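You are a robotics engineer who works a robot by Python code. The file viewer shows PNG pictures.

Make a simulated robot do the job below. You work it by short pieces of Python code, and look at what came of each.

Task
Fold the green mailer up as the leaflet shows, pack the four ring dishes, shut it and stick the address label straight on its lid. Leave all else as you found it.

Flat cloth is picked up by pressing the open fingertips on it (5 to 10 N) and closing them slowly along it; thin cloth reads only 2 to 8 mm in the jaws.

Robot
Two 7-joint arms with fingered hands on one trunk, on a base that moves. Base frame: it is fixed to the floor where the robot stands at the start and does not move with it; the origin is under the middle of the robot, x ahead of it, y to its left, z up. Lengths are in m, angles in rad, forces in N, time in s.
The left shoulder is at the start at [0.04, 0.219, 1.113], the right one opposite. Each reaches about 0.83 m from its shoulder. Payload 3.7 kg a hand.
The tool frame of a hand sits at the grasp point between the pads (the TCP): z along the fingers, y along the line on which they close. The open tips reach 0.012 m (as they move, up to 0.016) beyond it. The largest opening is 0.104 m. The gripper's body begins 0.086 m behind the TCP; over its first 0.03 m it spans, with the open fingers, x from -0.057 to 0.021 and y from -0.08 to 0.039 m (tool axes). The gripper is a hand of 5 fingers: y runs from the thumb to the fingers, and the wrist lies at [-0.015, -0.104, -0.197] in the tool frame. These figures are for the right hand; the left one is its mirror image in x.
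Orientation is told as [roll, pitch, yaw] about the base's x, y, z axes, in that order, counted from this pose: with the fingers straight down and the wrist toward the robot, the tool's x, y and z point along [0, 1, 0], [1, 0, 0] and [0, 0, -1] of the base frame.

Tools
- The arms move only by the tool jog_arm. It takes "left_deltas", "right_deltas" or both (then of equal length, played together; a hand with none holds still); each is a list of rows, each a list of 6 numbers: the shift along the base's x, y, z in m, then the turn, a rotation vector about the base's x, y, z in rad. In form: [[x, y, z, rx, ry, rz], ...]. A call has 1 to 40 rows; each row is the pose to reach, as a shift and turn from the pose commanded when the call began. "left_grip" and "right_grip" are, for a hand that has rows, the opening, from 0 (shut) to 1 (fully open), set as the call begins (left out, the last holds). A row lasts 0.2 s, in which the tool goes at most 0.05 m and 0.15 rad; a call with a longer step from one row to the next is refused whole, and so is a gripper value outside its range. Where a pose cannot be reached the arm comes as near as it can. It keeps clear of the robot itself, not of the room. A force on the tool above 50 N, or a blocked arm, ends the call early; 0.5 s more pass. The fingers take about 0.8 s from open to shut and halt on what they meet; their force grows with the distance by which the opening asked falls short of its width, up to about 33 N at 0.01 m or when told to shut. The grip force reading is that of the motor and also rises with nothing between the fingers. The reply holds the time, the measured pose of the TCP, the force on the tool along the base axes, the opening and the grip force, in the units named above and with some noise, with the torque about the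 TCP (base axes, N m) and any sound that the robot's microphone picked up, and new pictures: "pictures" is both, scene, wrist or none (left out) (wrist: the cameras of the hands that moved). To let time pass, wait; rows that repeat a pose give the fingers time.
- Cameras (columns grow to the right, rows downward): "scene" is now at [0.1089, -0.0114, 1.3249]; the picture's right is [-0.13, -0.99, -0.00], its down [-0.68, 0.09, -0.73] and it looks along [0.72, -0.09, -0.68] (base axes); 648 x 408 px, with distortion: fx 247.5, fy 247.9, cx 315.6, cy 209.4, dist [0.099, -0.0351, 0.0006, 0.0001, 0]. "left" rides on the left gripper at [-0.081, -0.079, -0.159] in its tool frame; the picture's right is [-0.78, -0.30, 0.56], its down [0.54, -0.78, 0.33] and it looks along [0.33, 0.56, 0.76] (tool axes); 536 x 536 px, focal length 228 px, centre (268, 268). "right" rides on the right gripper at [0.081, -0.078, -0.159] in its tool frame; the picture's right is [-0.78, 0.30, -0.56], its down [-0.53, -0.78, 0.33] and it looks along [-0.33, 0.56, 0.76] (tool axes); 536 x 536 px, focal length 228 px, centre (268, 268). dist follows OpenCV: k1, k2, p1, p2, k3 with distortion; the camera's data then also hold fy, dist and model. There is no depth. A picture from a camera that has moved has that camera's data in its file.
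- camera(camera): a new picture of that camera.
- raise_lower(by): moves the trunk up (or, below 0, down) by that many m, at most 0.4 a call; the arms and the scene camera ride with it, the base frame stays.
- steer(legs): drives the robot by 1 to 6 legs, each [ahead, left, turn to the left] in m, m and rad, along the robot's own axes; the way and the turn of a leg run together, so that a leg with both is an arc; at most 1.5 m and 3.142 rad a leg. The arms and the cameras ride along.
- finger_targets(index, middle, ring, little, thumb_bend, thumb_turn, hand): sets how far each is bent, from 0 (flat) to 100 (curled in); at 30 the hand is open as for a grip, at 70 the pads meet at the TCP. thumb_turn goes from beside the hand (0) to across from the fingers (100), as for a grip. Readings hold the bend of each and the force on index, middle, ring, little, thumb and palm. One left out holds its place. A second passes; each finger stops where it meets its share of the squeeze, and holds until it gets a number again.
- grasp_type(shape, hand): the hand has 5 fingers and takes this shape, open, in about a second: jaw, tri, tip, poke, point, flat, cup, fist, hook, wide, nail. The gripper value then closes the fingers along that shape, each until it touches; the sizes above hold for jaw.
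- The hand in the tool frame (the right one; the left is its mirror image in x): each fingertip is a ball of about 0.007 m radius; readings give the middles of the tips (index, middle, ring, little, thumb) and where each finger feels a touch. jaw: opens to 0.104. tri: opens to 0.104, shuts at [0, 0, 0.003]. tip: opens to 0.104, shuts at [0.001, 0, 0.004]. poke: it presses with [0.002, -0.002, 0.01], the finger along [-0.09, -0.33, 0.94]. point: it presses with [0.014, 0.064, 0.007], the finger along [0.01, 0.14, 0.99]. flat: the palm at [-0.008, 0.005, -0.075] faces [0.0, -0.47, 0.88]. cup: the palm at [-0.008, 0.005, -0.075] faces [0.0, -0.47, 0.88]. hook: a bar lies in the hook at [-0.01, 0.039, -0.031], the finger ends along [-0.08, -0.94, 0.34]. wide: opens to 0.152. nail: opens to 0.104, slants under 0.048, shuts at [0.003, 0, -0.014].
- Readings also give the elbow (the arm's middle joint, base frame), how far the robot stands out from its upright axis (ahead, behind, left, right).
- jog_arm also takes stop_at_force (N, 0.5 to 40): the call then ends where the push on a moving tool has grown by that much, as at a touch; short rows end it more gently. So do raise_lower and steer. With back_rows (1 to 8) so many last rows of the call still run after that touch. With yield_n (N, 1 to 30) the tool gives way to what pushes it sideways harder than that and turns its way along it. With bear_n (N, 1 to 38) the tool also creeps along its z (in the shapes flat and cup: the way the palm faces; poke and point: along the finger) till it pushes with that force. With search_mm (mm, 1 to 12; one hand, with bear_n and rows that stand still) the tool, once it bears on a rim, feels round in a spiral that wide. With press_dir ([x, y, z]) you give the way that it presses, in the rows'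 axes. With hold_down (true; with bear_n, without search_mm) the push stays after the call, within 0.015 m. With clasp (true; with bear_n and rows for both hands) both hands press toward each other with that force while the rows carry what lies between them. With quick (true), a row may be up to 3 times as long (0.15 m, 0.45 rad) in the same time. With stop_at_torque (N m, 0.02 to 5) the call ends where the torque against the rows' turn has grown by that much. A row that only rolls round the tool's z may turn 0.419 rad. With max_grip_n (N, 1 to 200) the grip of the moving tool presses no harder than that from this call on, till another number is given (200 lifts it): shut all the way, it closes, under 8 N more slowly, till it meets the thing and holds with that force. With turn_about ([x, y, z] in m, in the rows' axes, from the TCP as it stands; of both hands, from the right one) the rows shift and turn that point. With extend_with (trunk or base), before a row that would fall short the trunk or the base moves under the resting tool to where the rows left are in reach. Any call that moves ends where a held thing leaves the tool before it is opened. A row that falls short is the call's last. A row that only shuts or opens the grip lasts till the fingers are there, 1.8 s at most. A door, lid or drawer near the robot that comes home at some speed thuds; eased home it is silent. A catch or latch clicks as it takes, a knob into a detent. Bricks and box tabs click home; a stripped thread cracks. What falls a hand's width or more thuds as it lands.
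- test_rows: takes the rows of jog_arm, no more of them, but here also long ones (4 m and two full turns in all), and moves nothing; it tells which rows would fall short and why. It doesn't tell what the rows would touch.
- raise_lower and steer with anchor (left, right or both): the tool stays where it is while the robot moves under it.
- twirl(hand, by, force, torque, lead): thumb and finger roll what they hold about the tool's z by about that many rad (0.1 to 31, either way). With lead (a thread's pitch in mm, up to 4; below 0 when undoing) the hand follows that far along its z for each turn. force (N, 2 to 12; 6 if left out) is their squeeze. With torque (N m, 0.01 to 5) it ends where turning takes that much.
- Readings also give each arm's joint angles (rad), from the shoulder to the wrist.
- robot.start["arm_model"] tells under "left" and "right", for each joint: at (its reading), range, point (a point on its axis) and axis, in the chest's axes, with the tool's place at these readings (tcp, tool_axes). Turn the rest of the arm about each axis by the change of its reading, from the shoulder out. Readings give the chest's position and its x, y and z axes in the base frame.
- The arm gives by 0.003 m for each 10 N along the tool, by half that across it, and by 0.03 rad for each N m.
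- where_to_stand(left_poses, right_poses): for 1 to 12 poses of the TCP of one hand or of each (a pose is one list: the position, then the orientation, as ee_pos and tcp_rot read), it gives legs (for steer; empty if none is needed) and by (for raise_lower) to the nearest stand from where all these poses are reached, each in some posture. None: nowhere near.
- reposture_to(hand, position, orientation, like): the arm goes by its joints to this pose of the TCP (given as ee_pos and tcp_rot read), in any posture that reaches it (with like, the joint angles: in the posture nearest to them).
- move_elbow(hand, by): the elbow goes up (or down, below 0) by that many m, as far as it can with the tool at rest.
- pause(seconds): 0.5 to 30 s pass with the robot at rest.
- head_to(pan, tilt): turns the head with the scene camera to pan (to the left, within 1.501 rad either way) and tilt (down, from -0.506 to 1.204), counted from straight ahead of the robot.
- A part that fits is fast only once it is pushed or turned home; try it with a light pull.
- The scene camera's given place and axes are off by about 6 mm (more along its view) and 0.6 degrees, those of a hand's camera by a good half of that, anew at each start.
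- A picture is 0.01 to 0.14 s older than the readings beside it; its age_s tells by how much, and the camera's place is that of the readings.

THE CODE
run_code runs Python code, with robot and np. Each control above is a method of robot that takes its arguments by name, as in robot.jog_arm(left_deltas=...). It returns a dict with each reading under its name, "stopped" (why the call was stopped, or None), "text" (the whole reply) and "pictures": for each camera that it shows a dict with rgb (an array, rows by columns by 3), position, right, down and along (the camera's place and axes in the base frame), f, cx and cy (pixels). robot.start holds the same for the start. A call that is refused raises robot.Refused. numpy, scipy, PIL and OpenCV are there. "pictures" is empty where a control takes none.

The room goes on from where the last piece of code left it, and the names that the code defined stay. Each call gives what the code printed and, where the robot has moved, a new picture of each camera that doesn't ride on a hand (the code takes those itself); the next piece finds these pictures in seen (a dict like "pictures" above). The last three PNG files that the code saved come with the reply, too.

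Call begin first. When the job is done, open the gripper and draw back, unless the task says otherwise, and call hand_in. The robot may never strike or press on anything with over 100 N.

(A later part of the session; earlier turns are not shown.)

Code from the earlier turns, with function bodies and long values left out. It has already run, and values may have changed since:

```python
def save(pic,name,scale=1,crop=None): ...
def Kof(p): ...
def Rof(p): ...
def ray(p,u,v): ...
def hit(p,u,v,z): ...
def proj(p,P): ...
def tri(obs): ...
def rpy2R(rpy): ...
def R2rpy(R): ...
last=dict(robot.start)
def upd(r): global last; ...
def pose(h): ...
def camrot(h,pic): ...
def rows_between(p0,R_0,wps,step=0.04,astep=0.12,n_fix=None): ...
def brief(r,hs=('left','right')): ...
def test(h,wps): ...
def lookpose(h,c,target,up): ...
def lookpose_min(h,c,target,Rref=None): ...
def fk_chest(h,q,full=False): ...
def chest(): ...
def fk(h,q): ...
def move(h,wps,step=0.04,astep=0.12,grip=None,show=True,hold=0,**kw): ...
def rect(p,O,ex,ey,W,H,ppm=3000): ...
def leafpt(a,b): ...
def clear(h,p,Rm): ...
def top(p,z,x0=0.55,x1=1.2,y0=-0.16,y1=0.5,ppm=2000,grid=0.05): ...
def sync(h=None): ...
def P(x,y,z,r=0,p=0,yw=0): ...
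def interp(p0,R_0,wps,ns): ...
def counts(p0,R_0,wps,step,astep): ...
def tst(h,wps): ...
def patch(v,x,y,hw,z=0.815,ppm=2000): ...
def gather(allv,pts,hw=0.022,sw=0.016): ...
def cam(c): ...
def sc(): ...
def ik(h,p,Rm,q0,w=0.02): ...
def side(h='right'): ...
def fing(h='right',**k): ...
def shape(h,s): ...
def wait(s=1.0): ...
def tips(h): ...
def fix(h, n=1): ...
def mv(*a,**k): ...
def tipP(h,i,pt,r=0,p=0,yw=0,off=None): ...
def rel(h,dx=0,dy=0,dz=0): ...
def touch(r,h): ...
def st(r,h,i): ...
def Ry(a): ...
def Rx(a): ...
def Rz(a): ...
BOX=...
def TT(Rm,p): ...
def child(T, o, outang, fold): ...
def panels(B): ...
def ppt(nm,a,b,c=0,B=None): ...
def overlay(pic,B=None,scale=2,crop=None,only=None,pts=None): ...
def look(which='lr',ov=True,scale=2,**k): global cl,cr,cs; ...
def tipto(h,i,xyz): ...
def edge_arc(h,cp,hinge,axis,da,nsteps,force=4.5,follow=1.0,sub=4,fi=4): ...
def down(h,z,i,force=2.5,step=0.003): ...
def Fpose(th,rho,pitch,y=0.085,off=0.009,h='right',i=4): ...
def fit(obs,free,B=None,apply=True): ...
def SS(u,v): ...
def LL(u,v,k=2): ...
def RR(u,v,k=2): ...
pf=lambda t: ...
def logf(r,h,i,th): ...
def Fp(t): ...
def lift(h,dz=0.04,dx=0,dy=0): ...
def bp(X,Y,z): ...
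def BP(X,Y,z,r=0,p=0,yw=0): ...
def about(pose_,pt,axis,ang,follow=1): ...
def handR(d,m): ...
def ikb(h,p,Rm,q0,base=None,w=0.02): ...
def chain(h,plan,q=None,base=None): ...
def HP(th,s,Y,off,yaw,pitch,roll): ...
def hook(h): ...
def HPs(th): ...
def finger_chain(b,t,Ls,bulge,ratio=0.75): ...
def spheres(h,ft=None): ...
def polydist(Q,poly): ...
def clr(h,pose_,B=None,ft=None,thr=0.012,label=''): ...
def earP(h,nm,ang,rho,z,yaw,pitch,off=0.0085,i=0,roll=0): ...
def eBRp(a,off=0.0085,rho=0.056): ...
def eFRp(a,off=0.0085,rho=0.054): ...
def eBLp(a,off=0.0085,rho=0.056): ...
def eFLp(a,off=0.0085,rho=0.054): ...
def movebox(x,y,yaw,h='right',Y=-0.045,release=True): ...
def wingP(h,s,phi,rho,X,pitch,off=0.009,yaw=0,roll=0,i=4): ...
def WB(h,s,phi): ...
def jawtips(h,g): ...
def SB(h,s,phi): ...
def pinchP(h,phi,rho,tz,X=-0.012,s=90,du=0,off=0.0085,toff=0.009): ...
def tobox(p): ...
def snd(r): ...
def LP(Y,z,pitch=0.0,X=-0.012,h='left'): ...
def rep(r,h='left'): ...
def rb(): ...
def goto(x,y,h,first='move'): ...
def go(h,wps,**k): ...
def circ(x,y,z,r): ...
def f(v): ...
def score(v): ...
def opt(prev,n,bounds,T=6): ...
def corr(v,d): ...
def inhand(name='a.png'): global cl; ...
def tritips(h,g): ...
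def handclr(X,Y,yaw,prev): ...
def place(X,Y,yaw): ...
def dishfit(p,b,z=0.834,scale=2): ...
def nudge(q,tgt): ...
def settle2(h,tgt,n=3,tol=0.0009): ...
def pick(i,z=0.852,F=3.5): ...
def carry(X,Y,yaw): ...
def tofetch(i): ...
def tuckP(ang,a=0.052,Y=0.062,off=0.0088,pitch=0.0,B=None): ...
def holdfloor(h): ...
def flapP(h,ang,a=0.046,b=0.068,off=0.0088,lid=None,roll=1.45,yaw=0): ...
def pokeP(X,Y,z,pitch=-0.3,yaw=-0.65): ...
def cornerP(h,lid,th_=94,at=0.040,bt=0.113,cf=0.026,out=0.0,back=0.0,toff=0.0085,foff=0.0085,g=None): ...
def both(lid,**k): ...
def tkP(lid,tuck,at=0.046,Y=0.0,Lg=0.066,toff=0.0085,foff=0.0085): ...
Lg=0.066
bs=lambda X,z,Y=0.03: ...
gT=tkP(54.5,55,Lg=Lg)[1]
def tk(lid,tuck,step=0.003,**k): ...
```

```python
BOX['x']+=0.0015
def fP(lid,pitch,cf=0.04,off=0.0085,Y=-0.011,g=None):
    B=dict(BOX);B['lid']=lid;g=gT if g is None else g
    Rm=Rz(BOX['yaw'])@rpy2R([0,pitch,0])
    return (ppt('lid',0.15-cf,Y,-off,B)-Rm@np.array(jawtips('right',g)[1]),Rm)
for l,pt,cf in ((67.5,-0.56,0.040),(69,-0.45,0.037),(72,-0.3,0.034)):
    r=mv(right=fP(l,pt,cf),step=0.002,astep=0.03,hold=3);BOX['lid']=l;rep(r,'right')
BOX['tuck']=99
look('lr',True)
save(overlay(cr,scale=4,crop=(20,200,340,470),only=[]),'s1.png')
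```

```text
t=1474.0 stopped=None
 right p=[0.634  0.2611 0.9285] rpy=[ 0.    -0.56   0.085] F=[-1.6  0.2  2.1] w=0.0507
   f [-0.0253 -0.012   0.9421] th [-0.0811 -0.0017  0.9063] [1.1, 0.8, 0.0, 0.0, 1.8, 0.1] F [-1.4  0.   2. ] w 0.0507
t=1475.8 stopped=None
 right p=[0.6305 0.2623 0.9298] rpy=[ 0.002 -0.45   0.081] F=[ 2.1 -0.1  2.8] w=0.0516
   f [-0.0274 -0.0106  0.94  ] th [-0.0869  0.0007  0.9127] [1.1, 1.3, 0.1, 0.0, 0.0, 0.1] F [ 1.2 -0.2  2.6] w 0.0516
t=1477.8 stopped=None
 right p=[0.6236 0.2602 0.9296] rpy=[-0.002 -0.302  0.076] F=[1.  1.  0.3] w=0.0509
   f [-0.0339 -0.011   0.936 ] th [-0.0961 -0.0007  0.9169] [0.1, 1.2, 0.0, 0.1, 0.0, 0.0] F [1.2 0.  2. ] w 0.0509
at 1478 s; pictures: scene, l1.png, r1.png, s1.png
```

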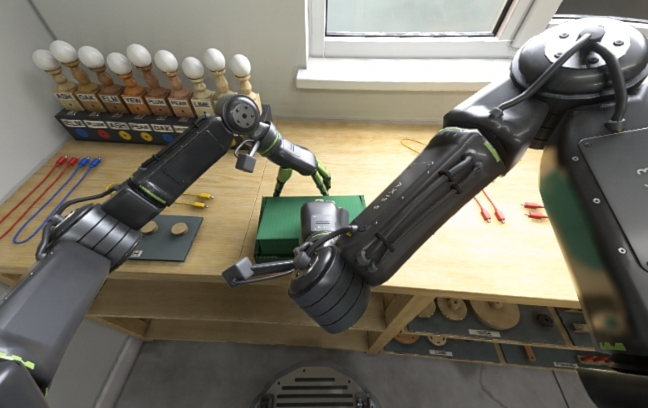

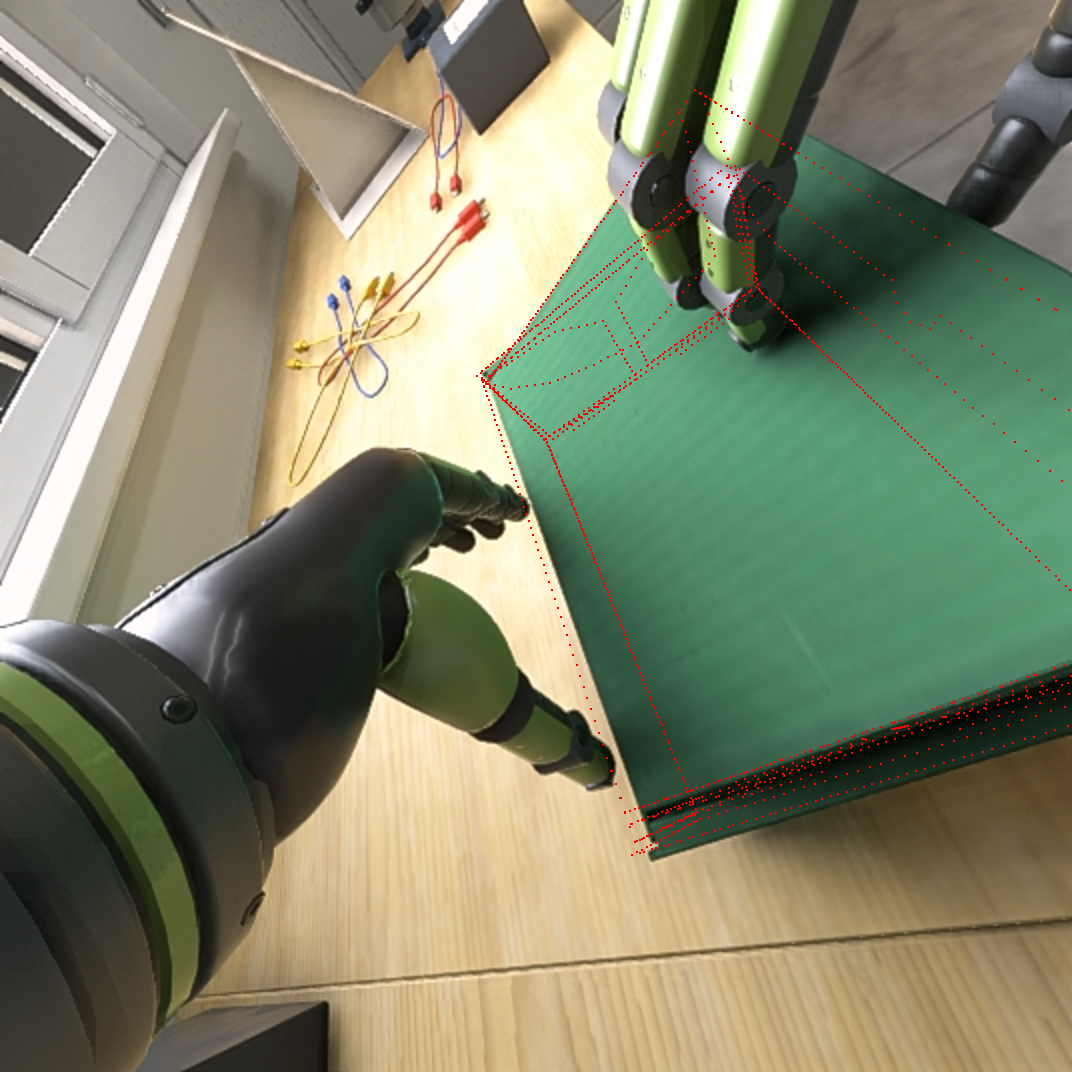

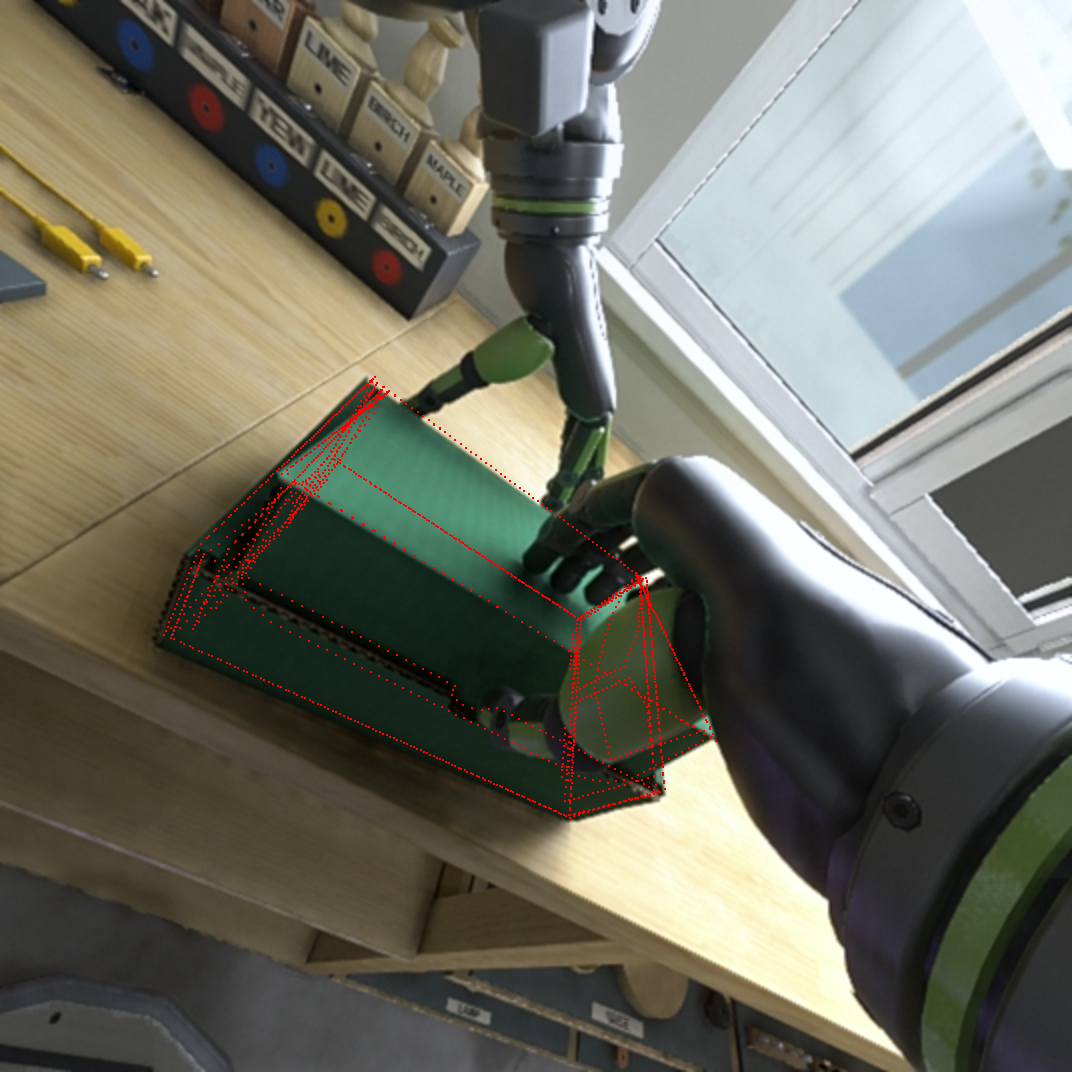

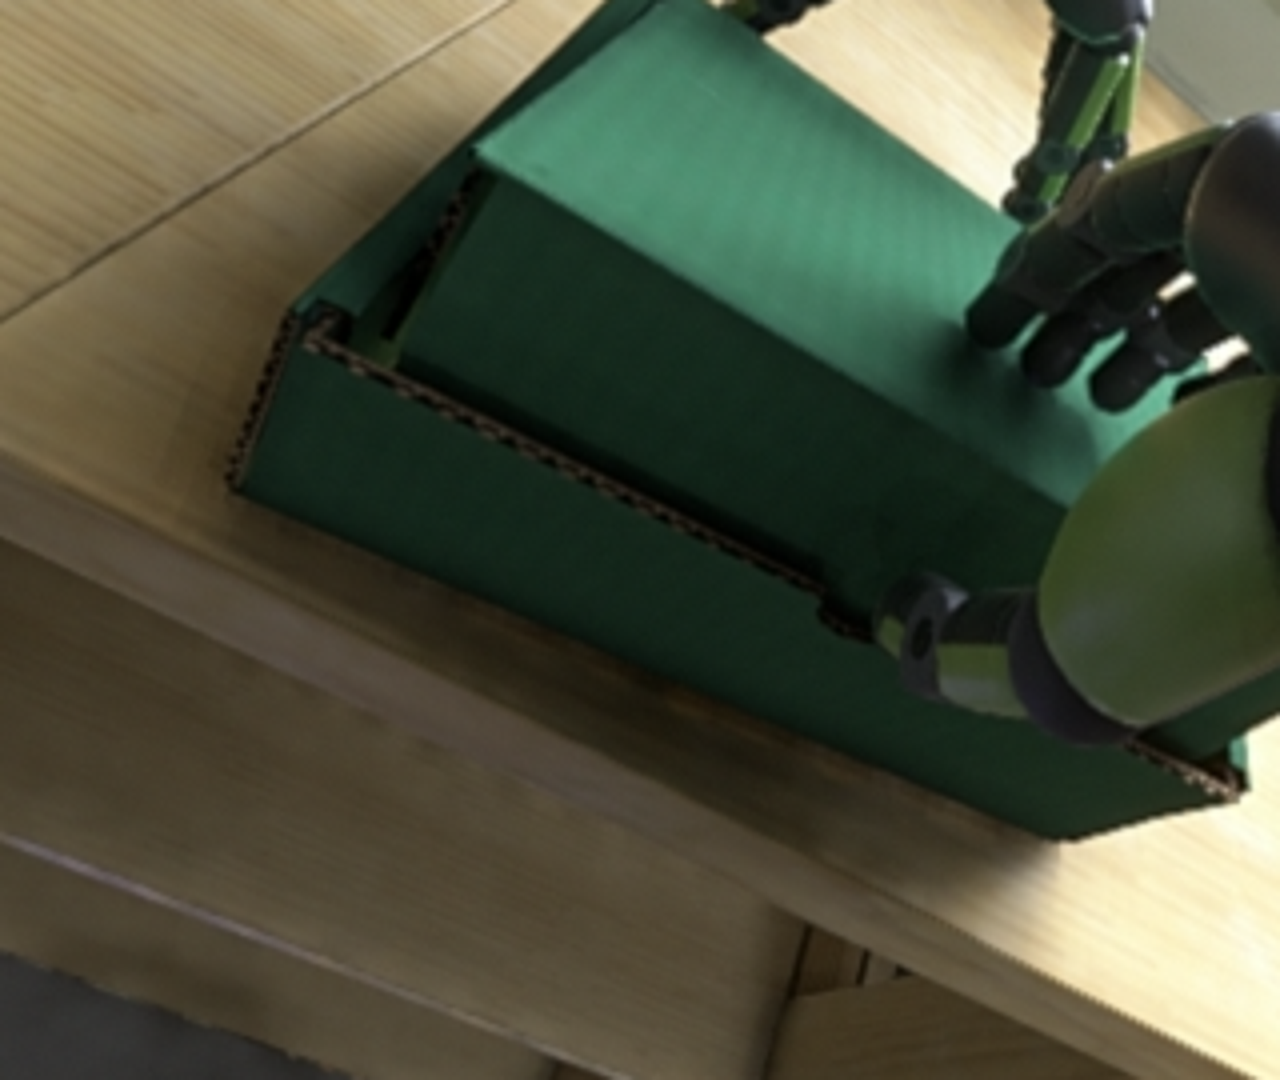

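```python
BOX['x']-=0.003
for l in (76,80,84,87):
    r=mv(right=fP(l,-0.3,0.034),step=0.002,astep=0.03,hold=3);BOX['lid']=l;rep(r,'right')
    if r['right_contact_force'][2]>7: break
BOX['tuck']=90
look('lr',True)
save(overlay(cr,scale=4,crop=(20,160,340,430),only=[]),'s1.png')
```

```text
t=1479.9 stopped=None
 right p=[0.6186 0.2602 0.9225] rpy=[-0.002 -0.302  0.076] F=[0.3 0.1 1.1] w=0.0509
   f [-0.0353 -0.0118  0.9275] th [-0.0981 -0.0006  0.9098] [0.0, 1.5, 0.0, 0.1, 0.0, 0.0] F [ 1.  -0.2  1.5] w 0.0509
t=1481.6 stopped=None
 right p=[0.6162 0.2615 0.9132] rpy=[-0.002 -0.302  0.076] F=[ 0.1 -0.1  2.5] w=0.0508
   f [-0.0376 -0.0101  0.9185] th [-0.1004  0.0009  0.9005] [0.0, 2.1, 0.0, 0.0, 0.1, 0.1] F [ 0.9 -0.3  2.1] w 0.0508
t=1483.4 stopped=None
 right p=[0.6149 0.261  0.9055] rpy=[-0.002 -0.302  0.076] F=[ 0.7 -0.6  2. ] w=0.0511
   f [-0.0389 -0.0105  0.9108] th [-0.1018  0.0005  0.8928] [0.0, 2.1, 0.0, 0.0, 0.1, 0.0] F [ 0.7 -0.6  2. ] w 0.0511
t=1484.9 stopped=None
 right p=[0.6135 0.2608 0.9001] rpy=[-0.002 -0.302  0.076] F=[ 0.3 -0.1  1.8] w=0.0509
   f [-0.0407 -0.01    0.9059] th [-0.1032  0.0004  0.8874] [0.1, 1.8, 0.0, 0.0, 0.0, 0.0] F [0.4 0.1 1.8] w 0.0509
at 1485 s; pictures: scene, l1.png, r1.png, s1.png
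```

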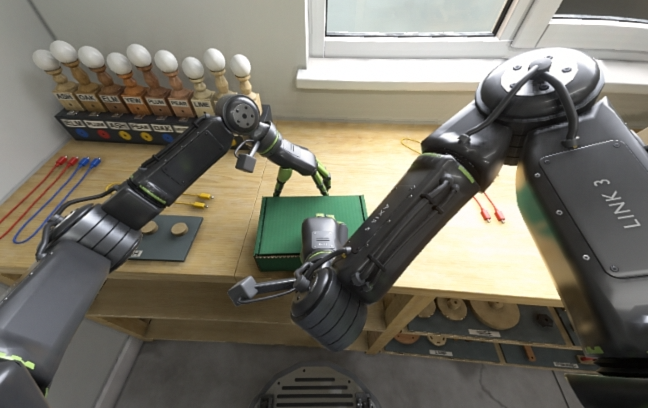

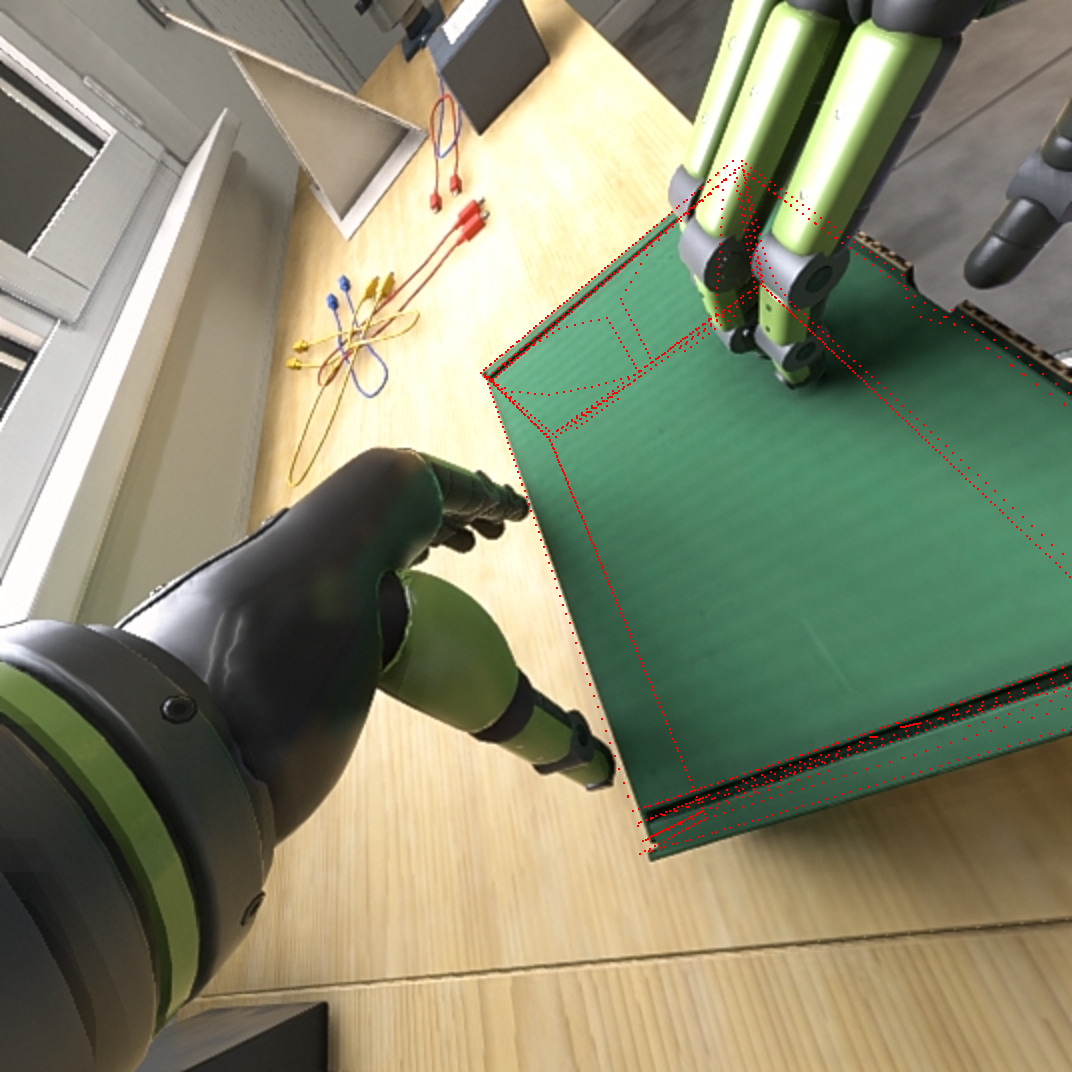

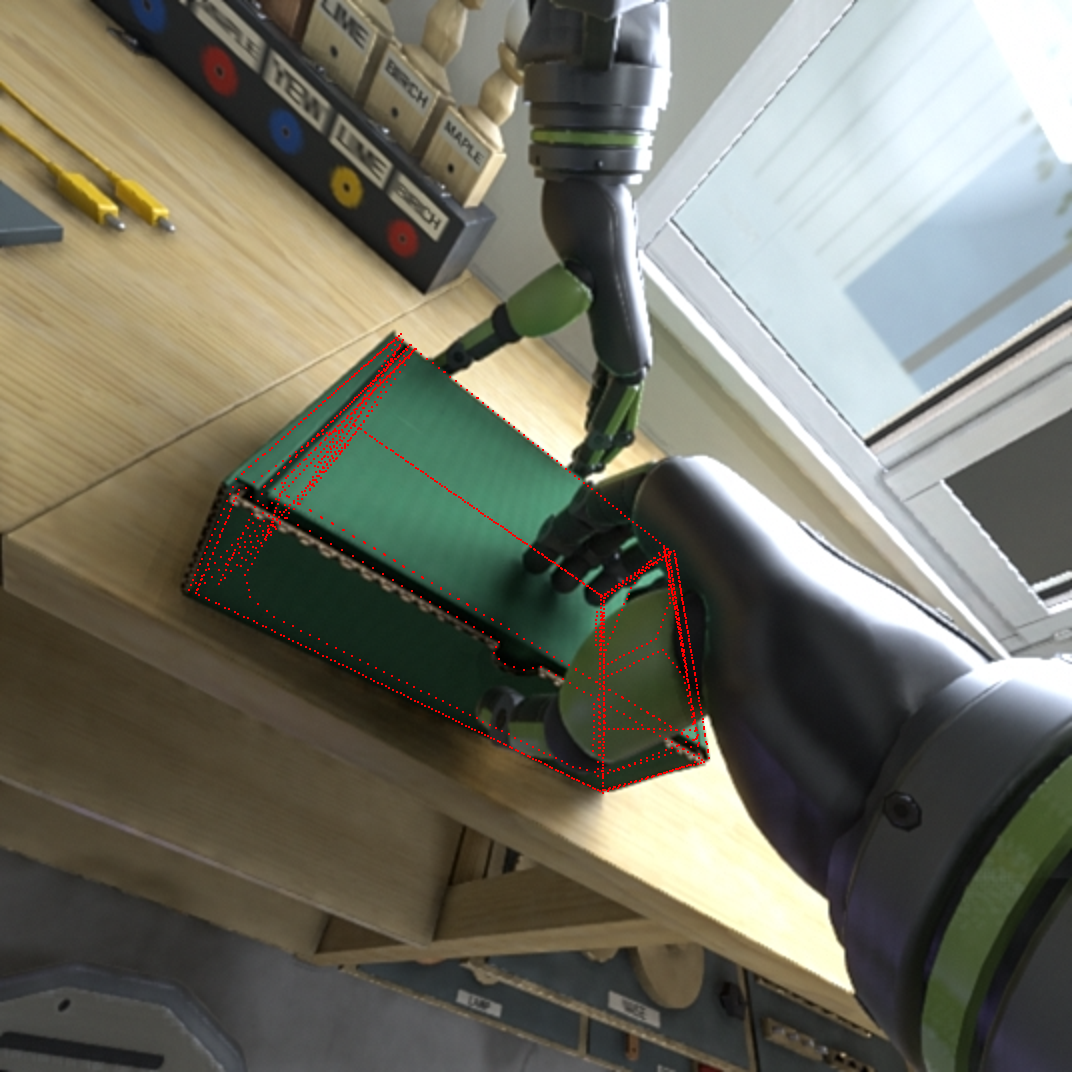

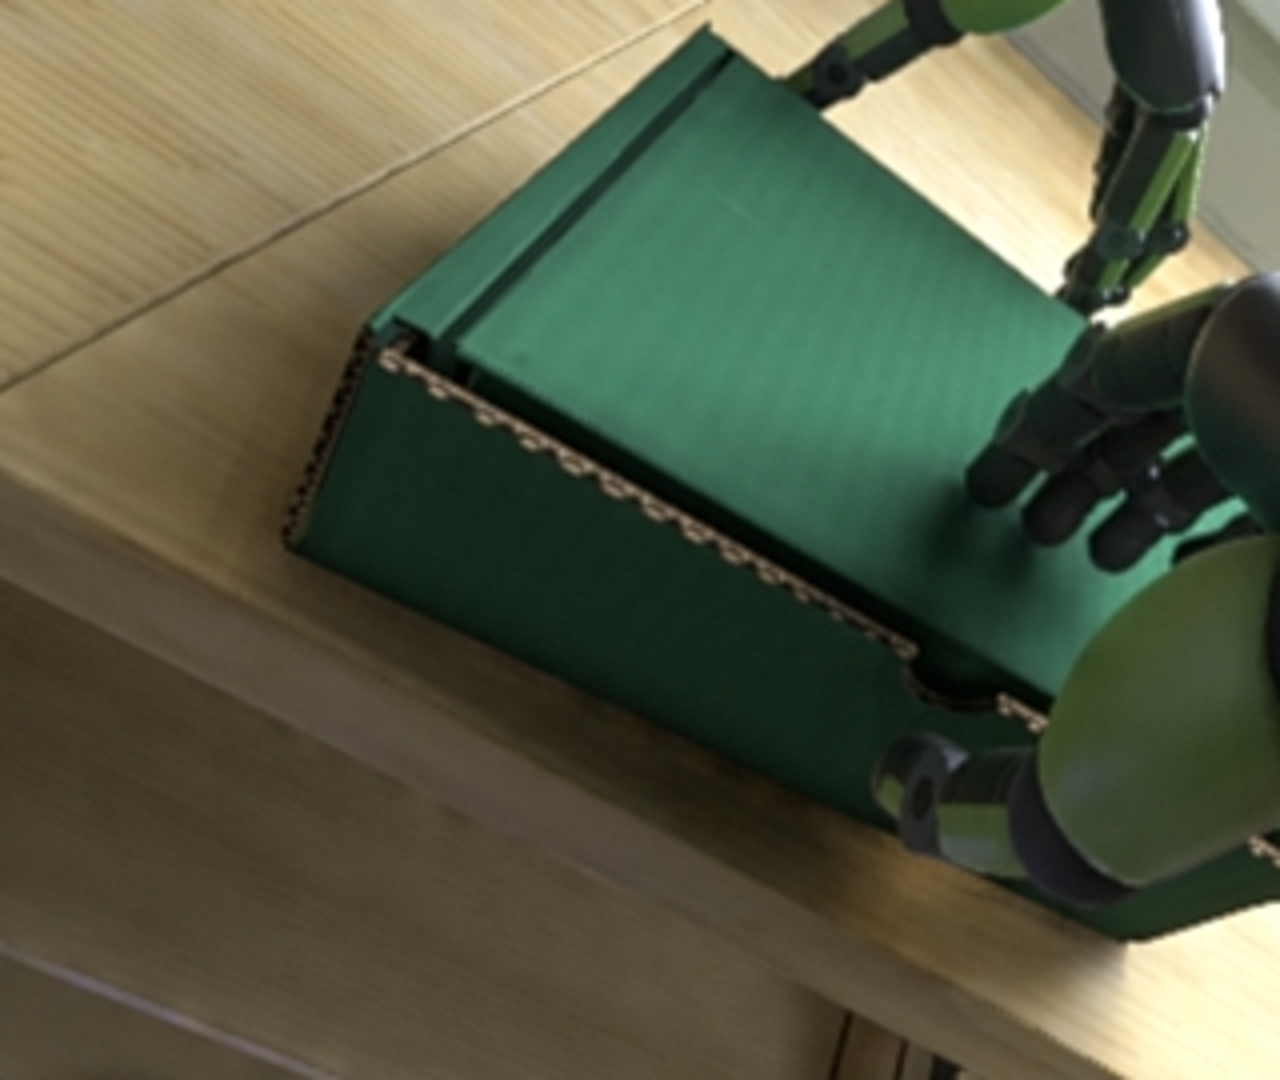

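```python
for l in (88,88.6,89.2,89.8,90.4,91,91.6):
    r=mv(right=fP(l,-0.3,0.034),step=0.002,astep=0.03,hold=4);BOX['lid']=l;rep(r,'right')
    if r['right_mean force'][2]>5: break
look('r',True)
save(overlay(cr,scale=4,crop=(20,160,340,430),only=[]),'s1.png')
```

```text
t=1486.2 stopped=None
 right p=[0.6156 0.2593 0.8971] rpy=[-0.002 -0.302  0.076] F=[ 0.6 -1.7  1.7] w=0.0505
   f [-0.0387 -0.0116  0.9029] th [-0.1012 -0.0013  0.8844] [0.0, 1.9, 0.1, 0.0, 0.1, 0.0] F [ 0.3 -0.4  2.2] w 0.0505
t=1487.3 stopped=None
 right p=[0.6131 0.2593 0.8975] rpy=[-0.002 -0.302  0.076] F=[0.2 0.4 2.2] w=0.0510
   f [-0.0404 -0.0117  0.9034] th [-0.1037 -0.0011  0.8848] [0.0, 2.0, 0.0, 0.0, 0.0, 0.1] F [ 0.7 -0.2  2.4] w 0.051
t=1488.6 stopped=None
 right p=[0.6132 0.2599 0.8951] rpy=[-0.002 -0.3    0.076] F=[ 0.  -0.2  1. ] w=0.0509
   f [-0.0411 -0.0114  0.9004] th [-0.1036 -0.0005  0.8825] [0.0, 1.2, 0.0, 0.0, 0.0, 0.1] F [ 0.1 -0.2  1.4] w 0.0509
t=1489.7 stopped=None
 right p=[0.6137 0.2599 0.8946] rpy=[-0.002 -0.302  0.076] F=[-0.9  0.5  1.5] w=0.0505
   f [-0.0406 -0.0114  0.9   ] th [-0.103  -0.0005  0.8819] [0.1, 2.2, 0.0, 0.1, 0.1, 0.0] F [-0.   0.4  2. ] w 0.0505
t=1490.9 stopped=None
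 right p=[0.6132 0.2598 0.8954] rpy=[-0.002 -0.302  0.076] F=[0.  0.  2.7] w=0.0509
   f [-0.0407 -0.012   0.9014] th [-0.1035 -0.0006  0.8827] [0.1, 1.9, 0.0, 0.0, 0.1, 0.0] F [-0.3  0.9  1.9] w 0.0509
t=1492.2 stopped=None
 right p=[0.6136 0.2596 0.8953] rpy=[-0.001 -0.307  0.077] F=[-1.6 -0.2  6.2] w=0.0507
   f [-0.0403 -0.0122  0.9014] th [-0.1031 -0.0008  0.8824] [0.0, 6.0, 0.0, 0.0, 0.1, 0.1] F [-0.4 -0.5  4.7] w 0.0507
t=1493.3 stopped=None
 right p=[0.614  0.2597 0.8942] rpy=[-0.001 -0.31   0.072] F=[-1.9  0.   7.7] w=0.0511
   f [-0.04   -0.0117  0.9019] th [-0.1027 -0.0006  0.8812] [0.1, 7.5, 0.0, 0.0, 0.0, 0.1] F [-0.7 -0.4  8. ] w 0.0511
at 1493 s; pictures: scene, r1.png, s1.png
```

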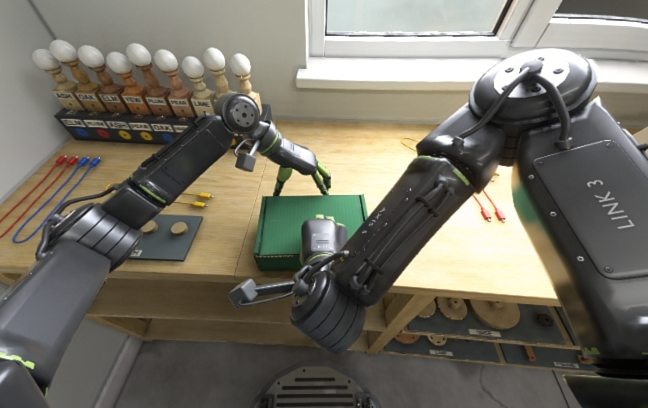

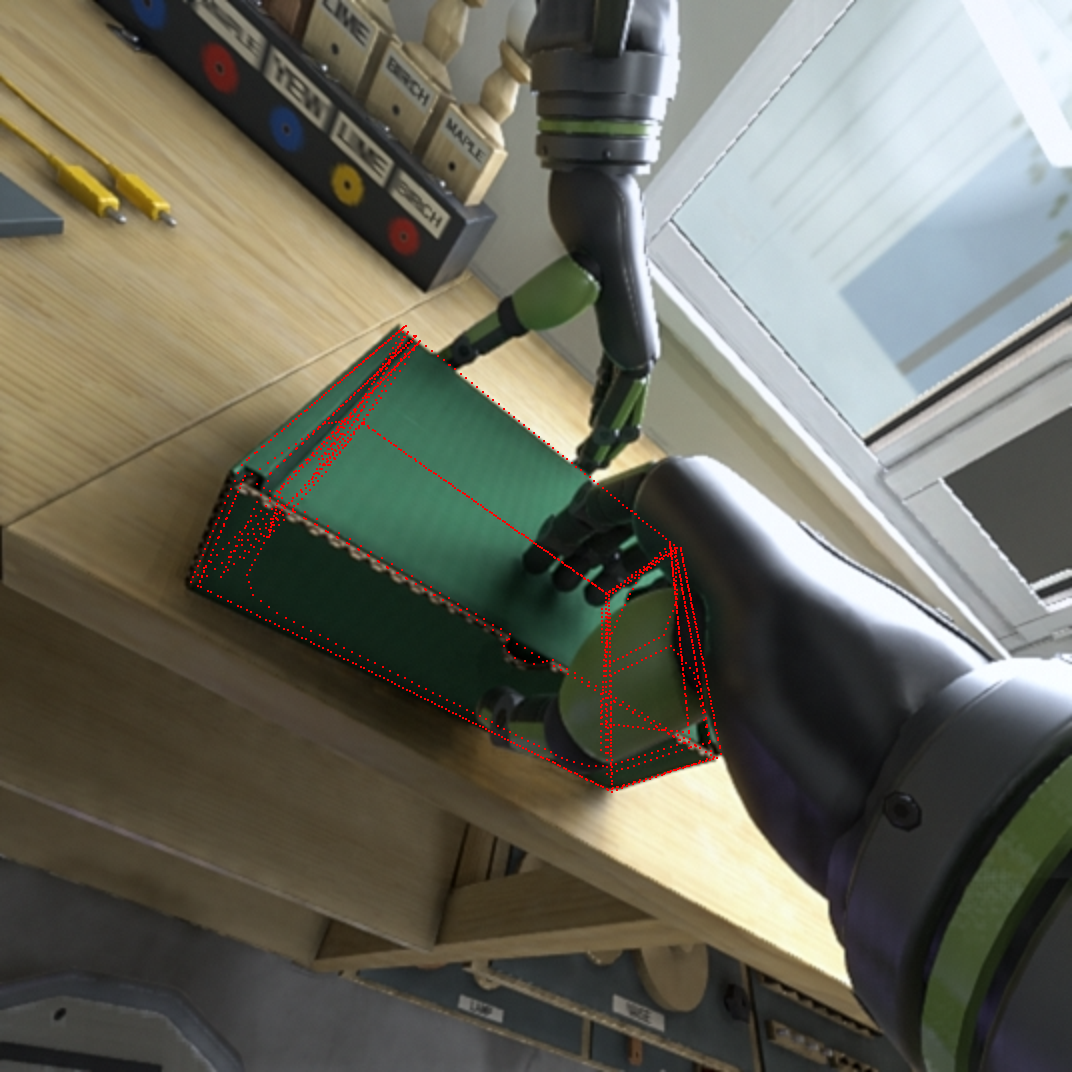

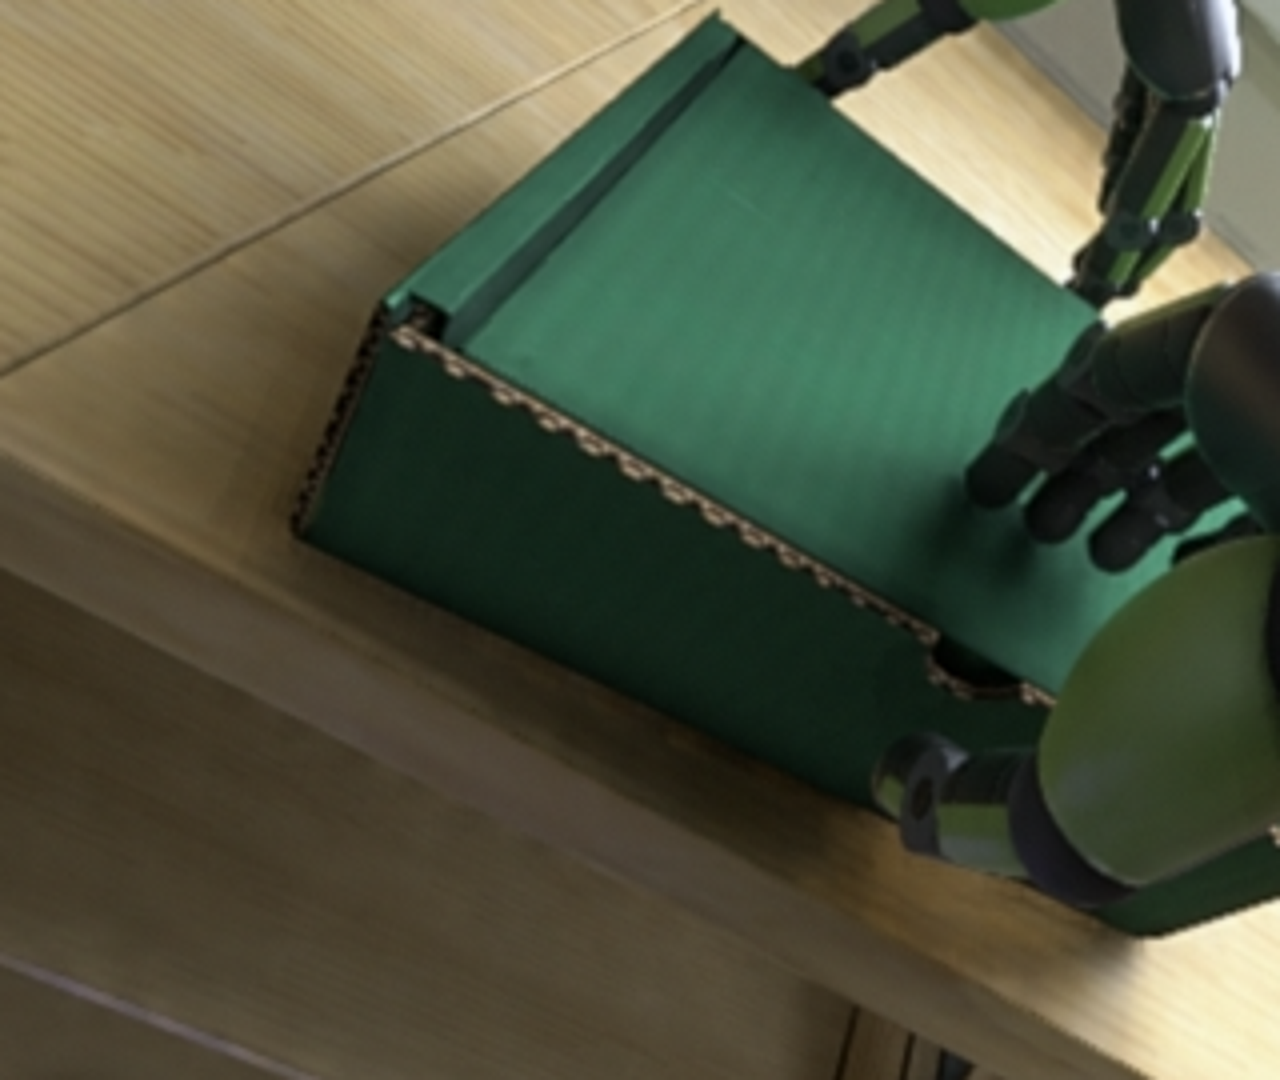

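```python
for l in (89,87,85,82):
    r=mv(right=fP(l,-0.3,0.034),step=0.002,astep=0.03,hold=3);rep(r,'right')
r=lift('right',0.02);wait(3)
BOX['lid']=88.5
look('lr',True)
save(overlay(cr,scale=4,crop=(20,160,340,430),only=[]),'s1.png')
```

```text
t=1494.6 stopped=None
 right p=[0.6147 0.2596 0.8951] rpy=[-0.002 -0.299  0.076] F=[1.1 0.1 0.5] w=0.0505
   f [-0.0394 -0.0125  0.9005] th [-0.1021 -0.0009  0.8825] [0.0, 0.0, 0.0, 0.1, 0.0, 0.0] F [-0.3  0.2  0.1] w 0.0505
t=1495.9 stopped=None
 right p=[0.6143 0.2603 0.8983] rpy=[-0.002 -0.299  0.076] F=[ 0.1 -0.3  0.2] w=0.0504
   f [-0.0392 -0.0109  0.9045] th [-0.1024 -0.0002  0.8857] [0.1, 0.0, 0.1, 0.0, 0.0, 0.1] F [ 0.1 -0.1  0. ] w 0.0504
t=1497.2 stopped=None
 right p=[0.6145 0.2589 0.9042] rpy=[-0.002 -0.299  0.076] F=[ 1.1 -0.5  0.5] w=0.0504
   f [-0.0391 -0.0124  0.9104] th [-0.1024 -0.0016  0.8916] [0.1, 0.0, 0.0, 0.0, 0.1, 0.0] F [ 0.3 -0.   0.2] w 0.0504
t=1498.7 stopped=None
 right p=[0.6159 0.2595 0.9101] rpy=[-0.002 -0.299  0.076] F=[ 0.1  1.1 -0.5] w=0.0504
   f [-0.0377 -0.0119  0.9163] th [-0.1009 -0.0011  0.8975] [0.0, 0.0, 0.1, 0.1, 0.1, 0.0] F [-0.1 -0.   0.2] w 0.0504
at 1503 s; pictures: scene, l1.png, r1.png, s1.png
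```

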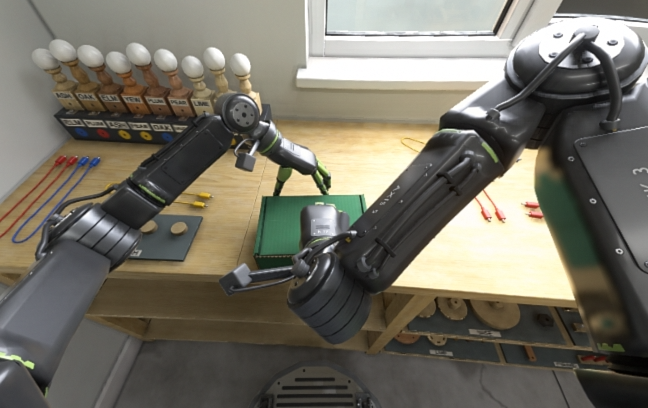

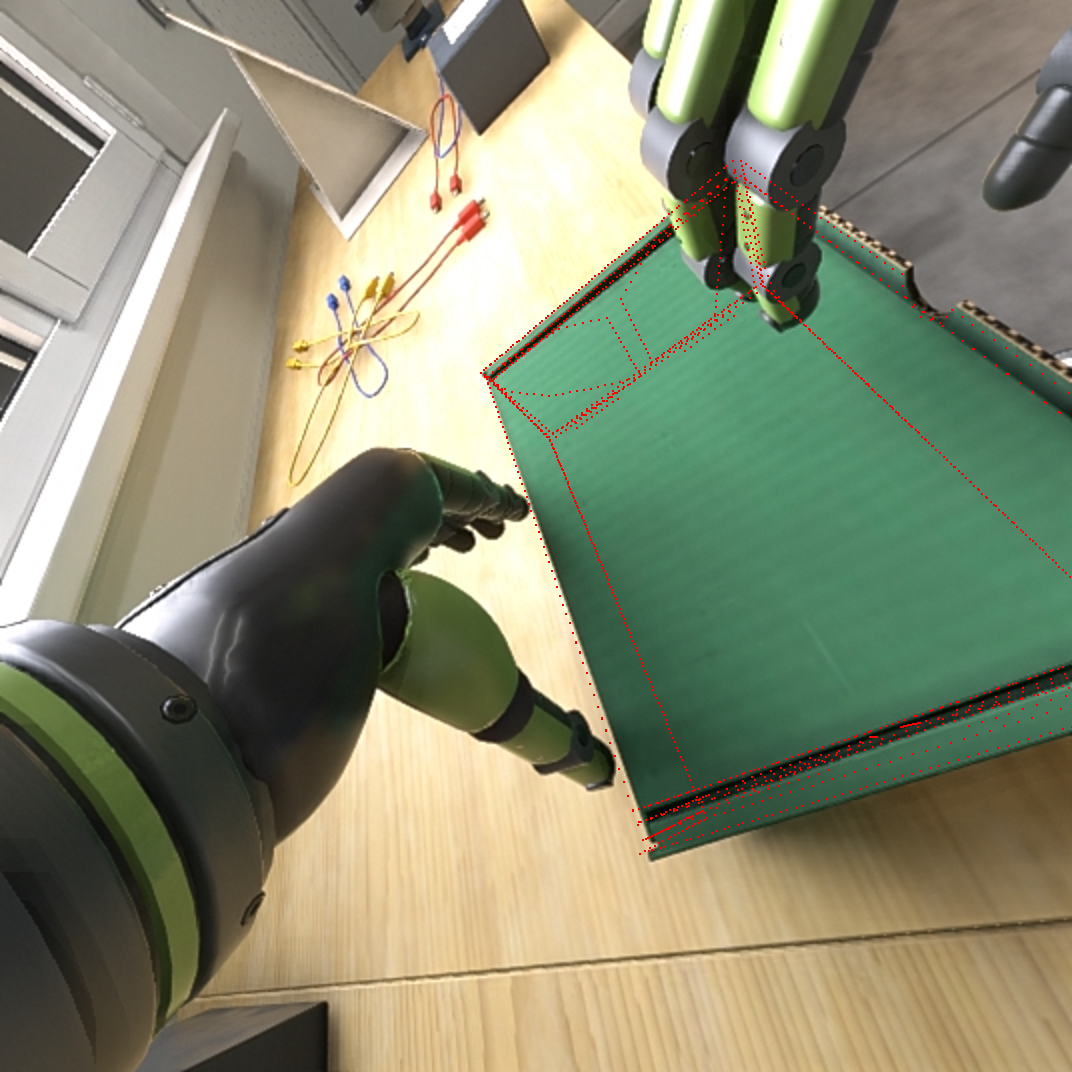

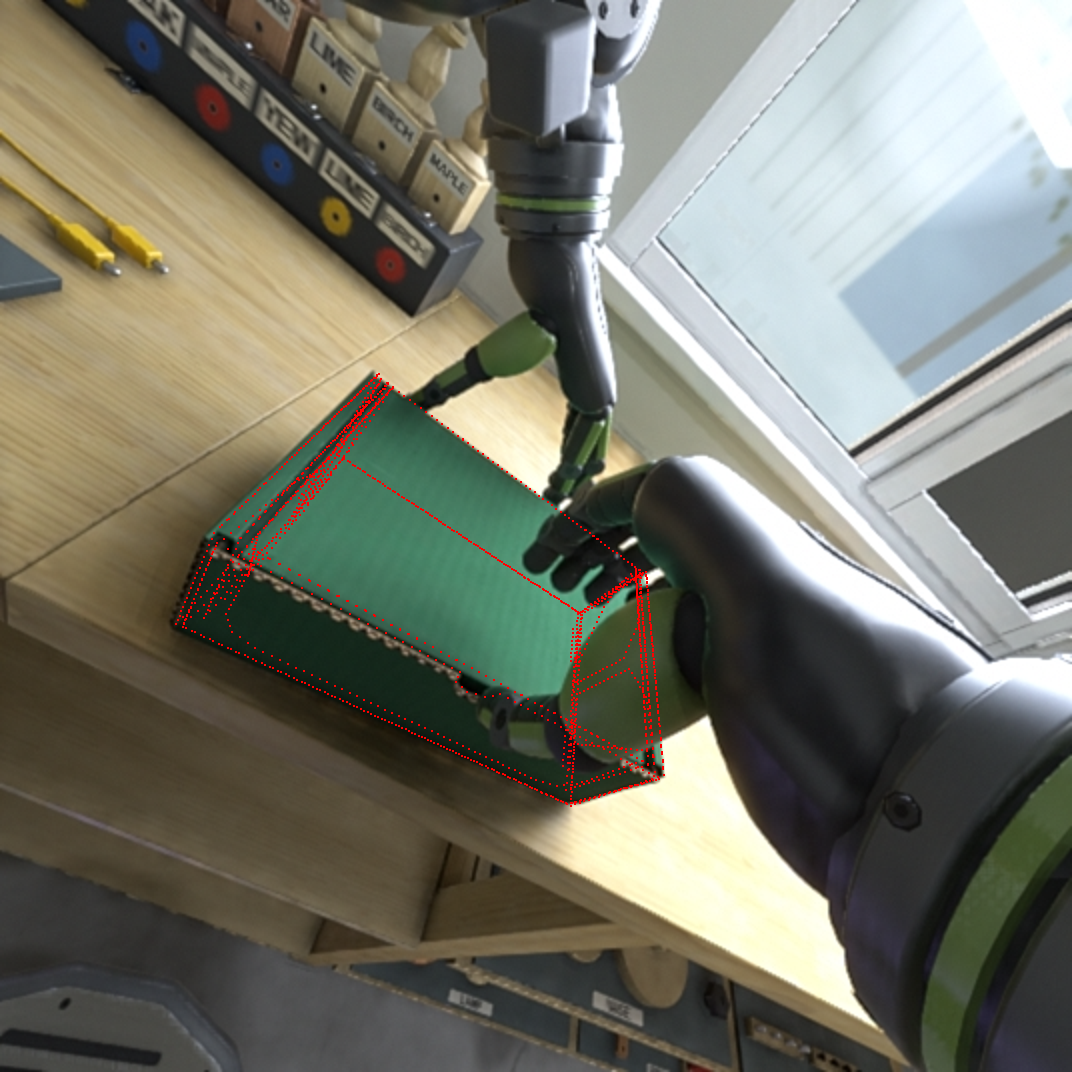

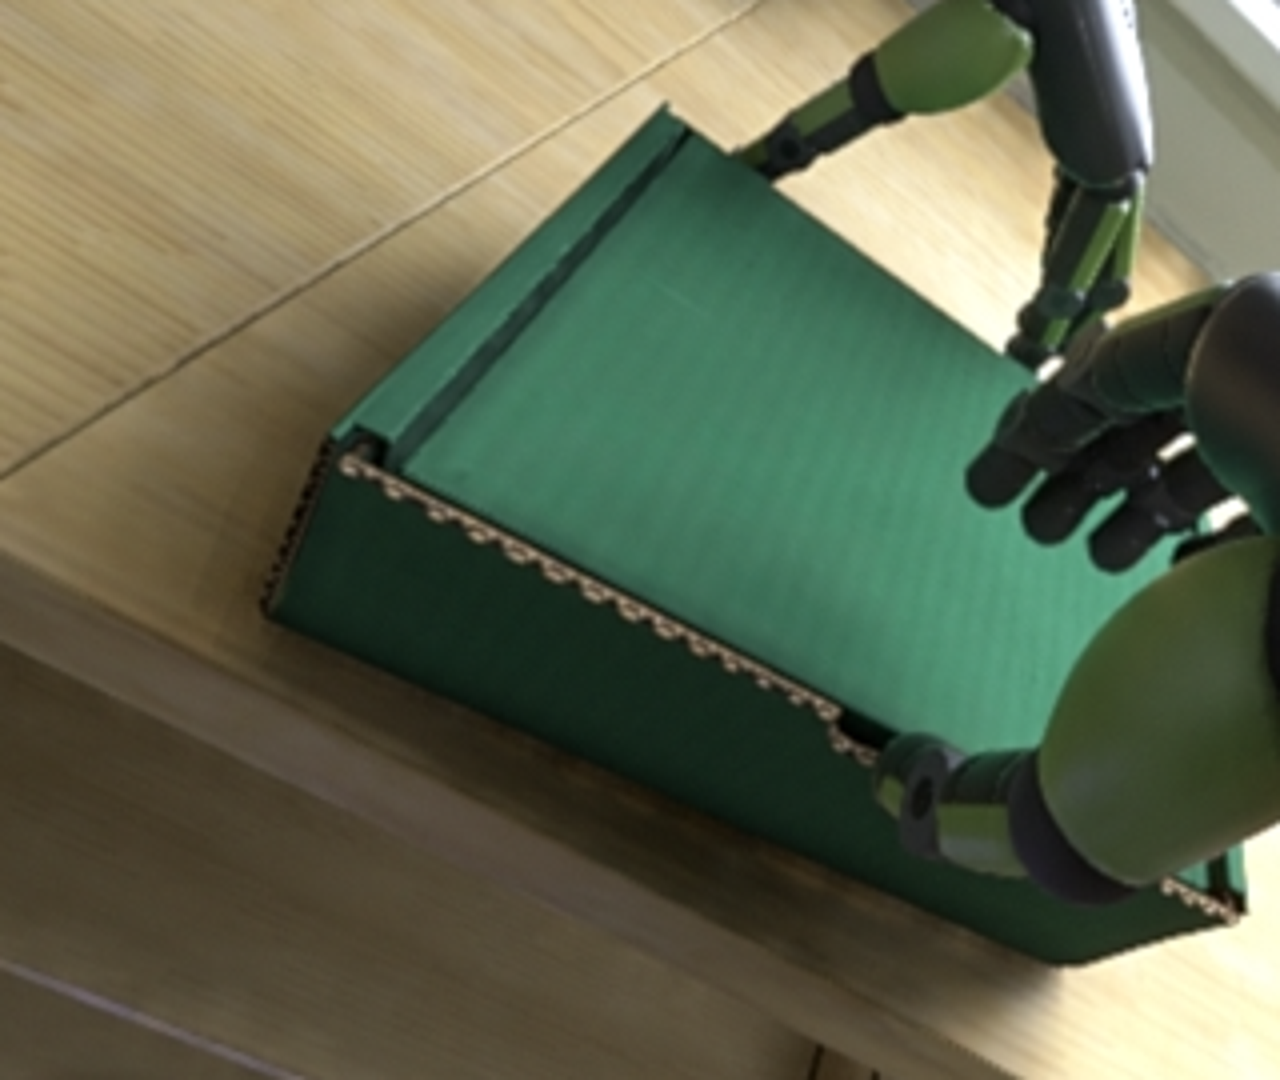

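```python
go('left',[bs(0.105,0.887),bs(0.11,0.96,0.04),BP(0.06,0.18,1.06,0,0,-1.2)],step=0.015,astep=0.08)
go('right',[BP(-0.05,-0.03,1.0,0,-0.3,0),BP(-0.03,-0.25,1.06,0,-0.3,0)],step=0.025,astep=0.08,hold=2)
print(last['left_joint angles'],last['right_joint angles'],rb())
BOX['lid']=89.5
look('lrs',False)
```

```text
t=1507.0 stopped=None
 left p=[0.7322 0.4497 1.0618] rpy=[-0.003 -0.001 -1.122] F=[ 1.3 -0.5  0.1] w=0.1038
Traceback (most recent call last):
  File "code181", line 2, in <module>
    go('right',[BP(-0.05,-0.03,1.0,0,-0.3,0),BP(-0.03,-0.25,1.06,0,-0.3,0)],step=0.025,astep=0.08,hold=2)
    ~~^^^^^^^^^^^^^^^^^^^^^^^^^^^^^^^^^^^^^^^^^^^^^^^^^^^^^^^^^^^^^^^^^^^^^^^^^^^^^^^^^^^^^^^^^^^^^^^^^^^
  File "code116", line 6, in go
    if not t.startswith('every row'): raise RuntimeError(t)
                                      ^^^^^^^^^^^^^^^^^^^^^
RuntimeError: right hand would fall short: row 3, 4, 5, 6, 7 (row 3: joint 4 at its end (1 is at the shoulder); short by 0.006 m and 0.0 rad; the last pose is in reach with the trunk moved by -0.05 m; with extend_with the robot looks for a place from which the rows are in reach)
at 1507 s; pictures: scene
```

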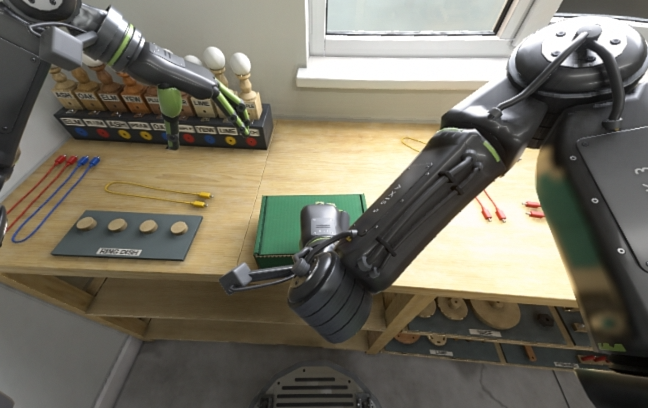

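```python
go('right',[BP(-0.05,-0.01,1.0,0,-0.3,0),BP(0.06,-0.1,1.05,0,-0.3,0),BP(0.08,-0.25,1.06,0,-0.3,0)],step=0.025,astep=0.08,hold=2)
print(last['left_joint angles'],last['right_joint angles'],rb())
BOX['lid']=89.5
look('lrs',False)
```

```text
t=1511.6 stopped=None
 right p=[0.7858 0.0228 1.0605] rpy=[ 0.002 -0.298  0.081] F=[-0.4  0.4  0.3] w=0.0504
[1.276, 0.75, -0.691, 1.674, 1.639, -1.649, -0.339] [2.105, 1.145, -1.874, 2.169, 1.011, -1.129, 1.173] [0.2645 0.2301 0.075 ]
at 1512 s; pictures: scene, l1.png, r1.png, s1.png
```

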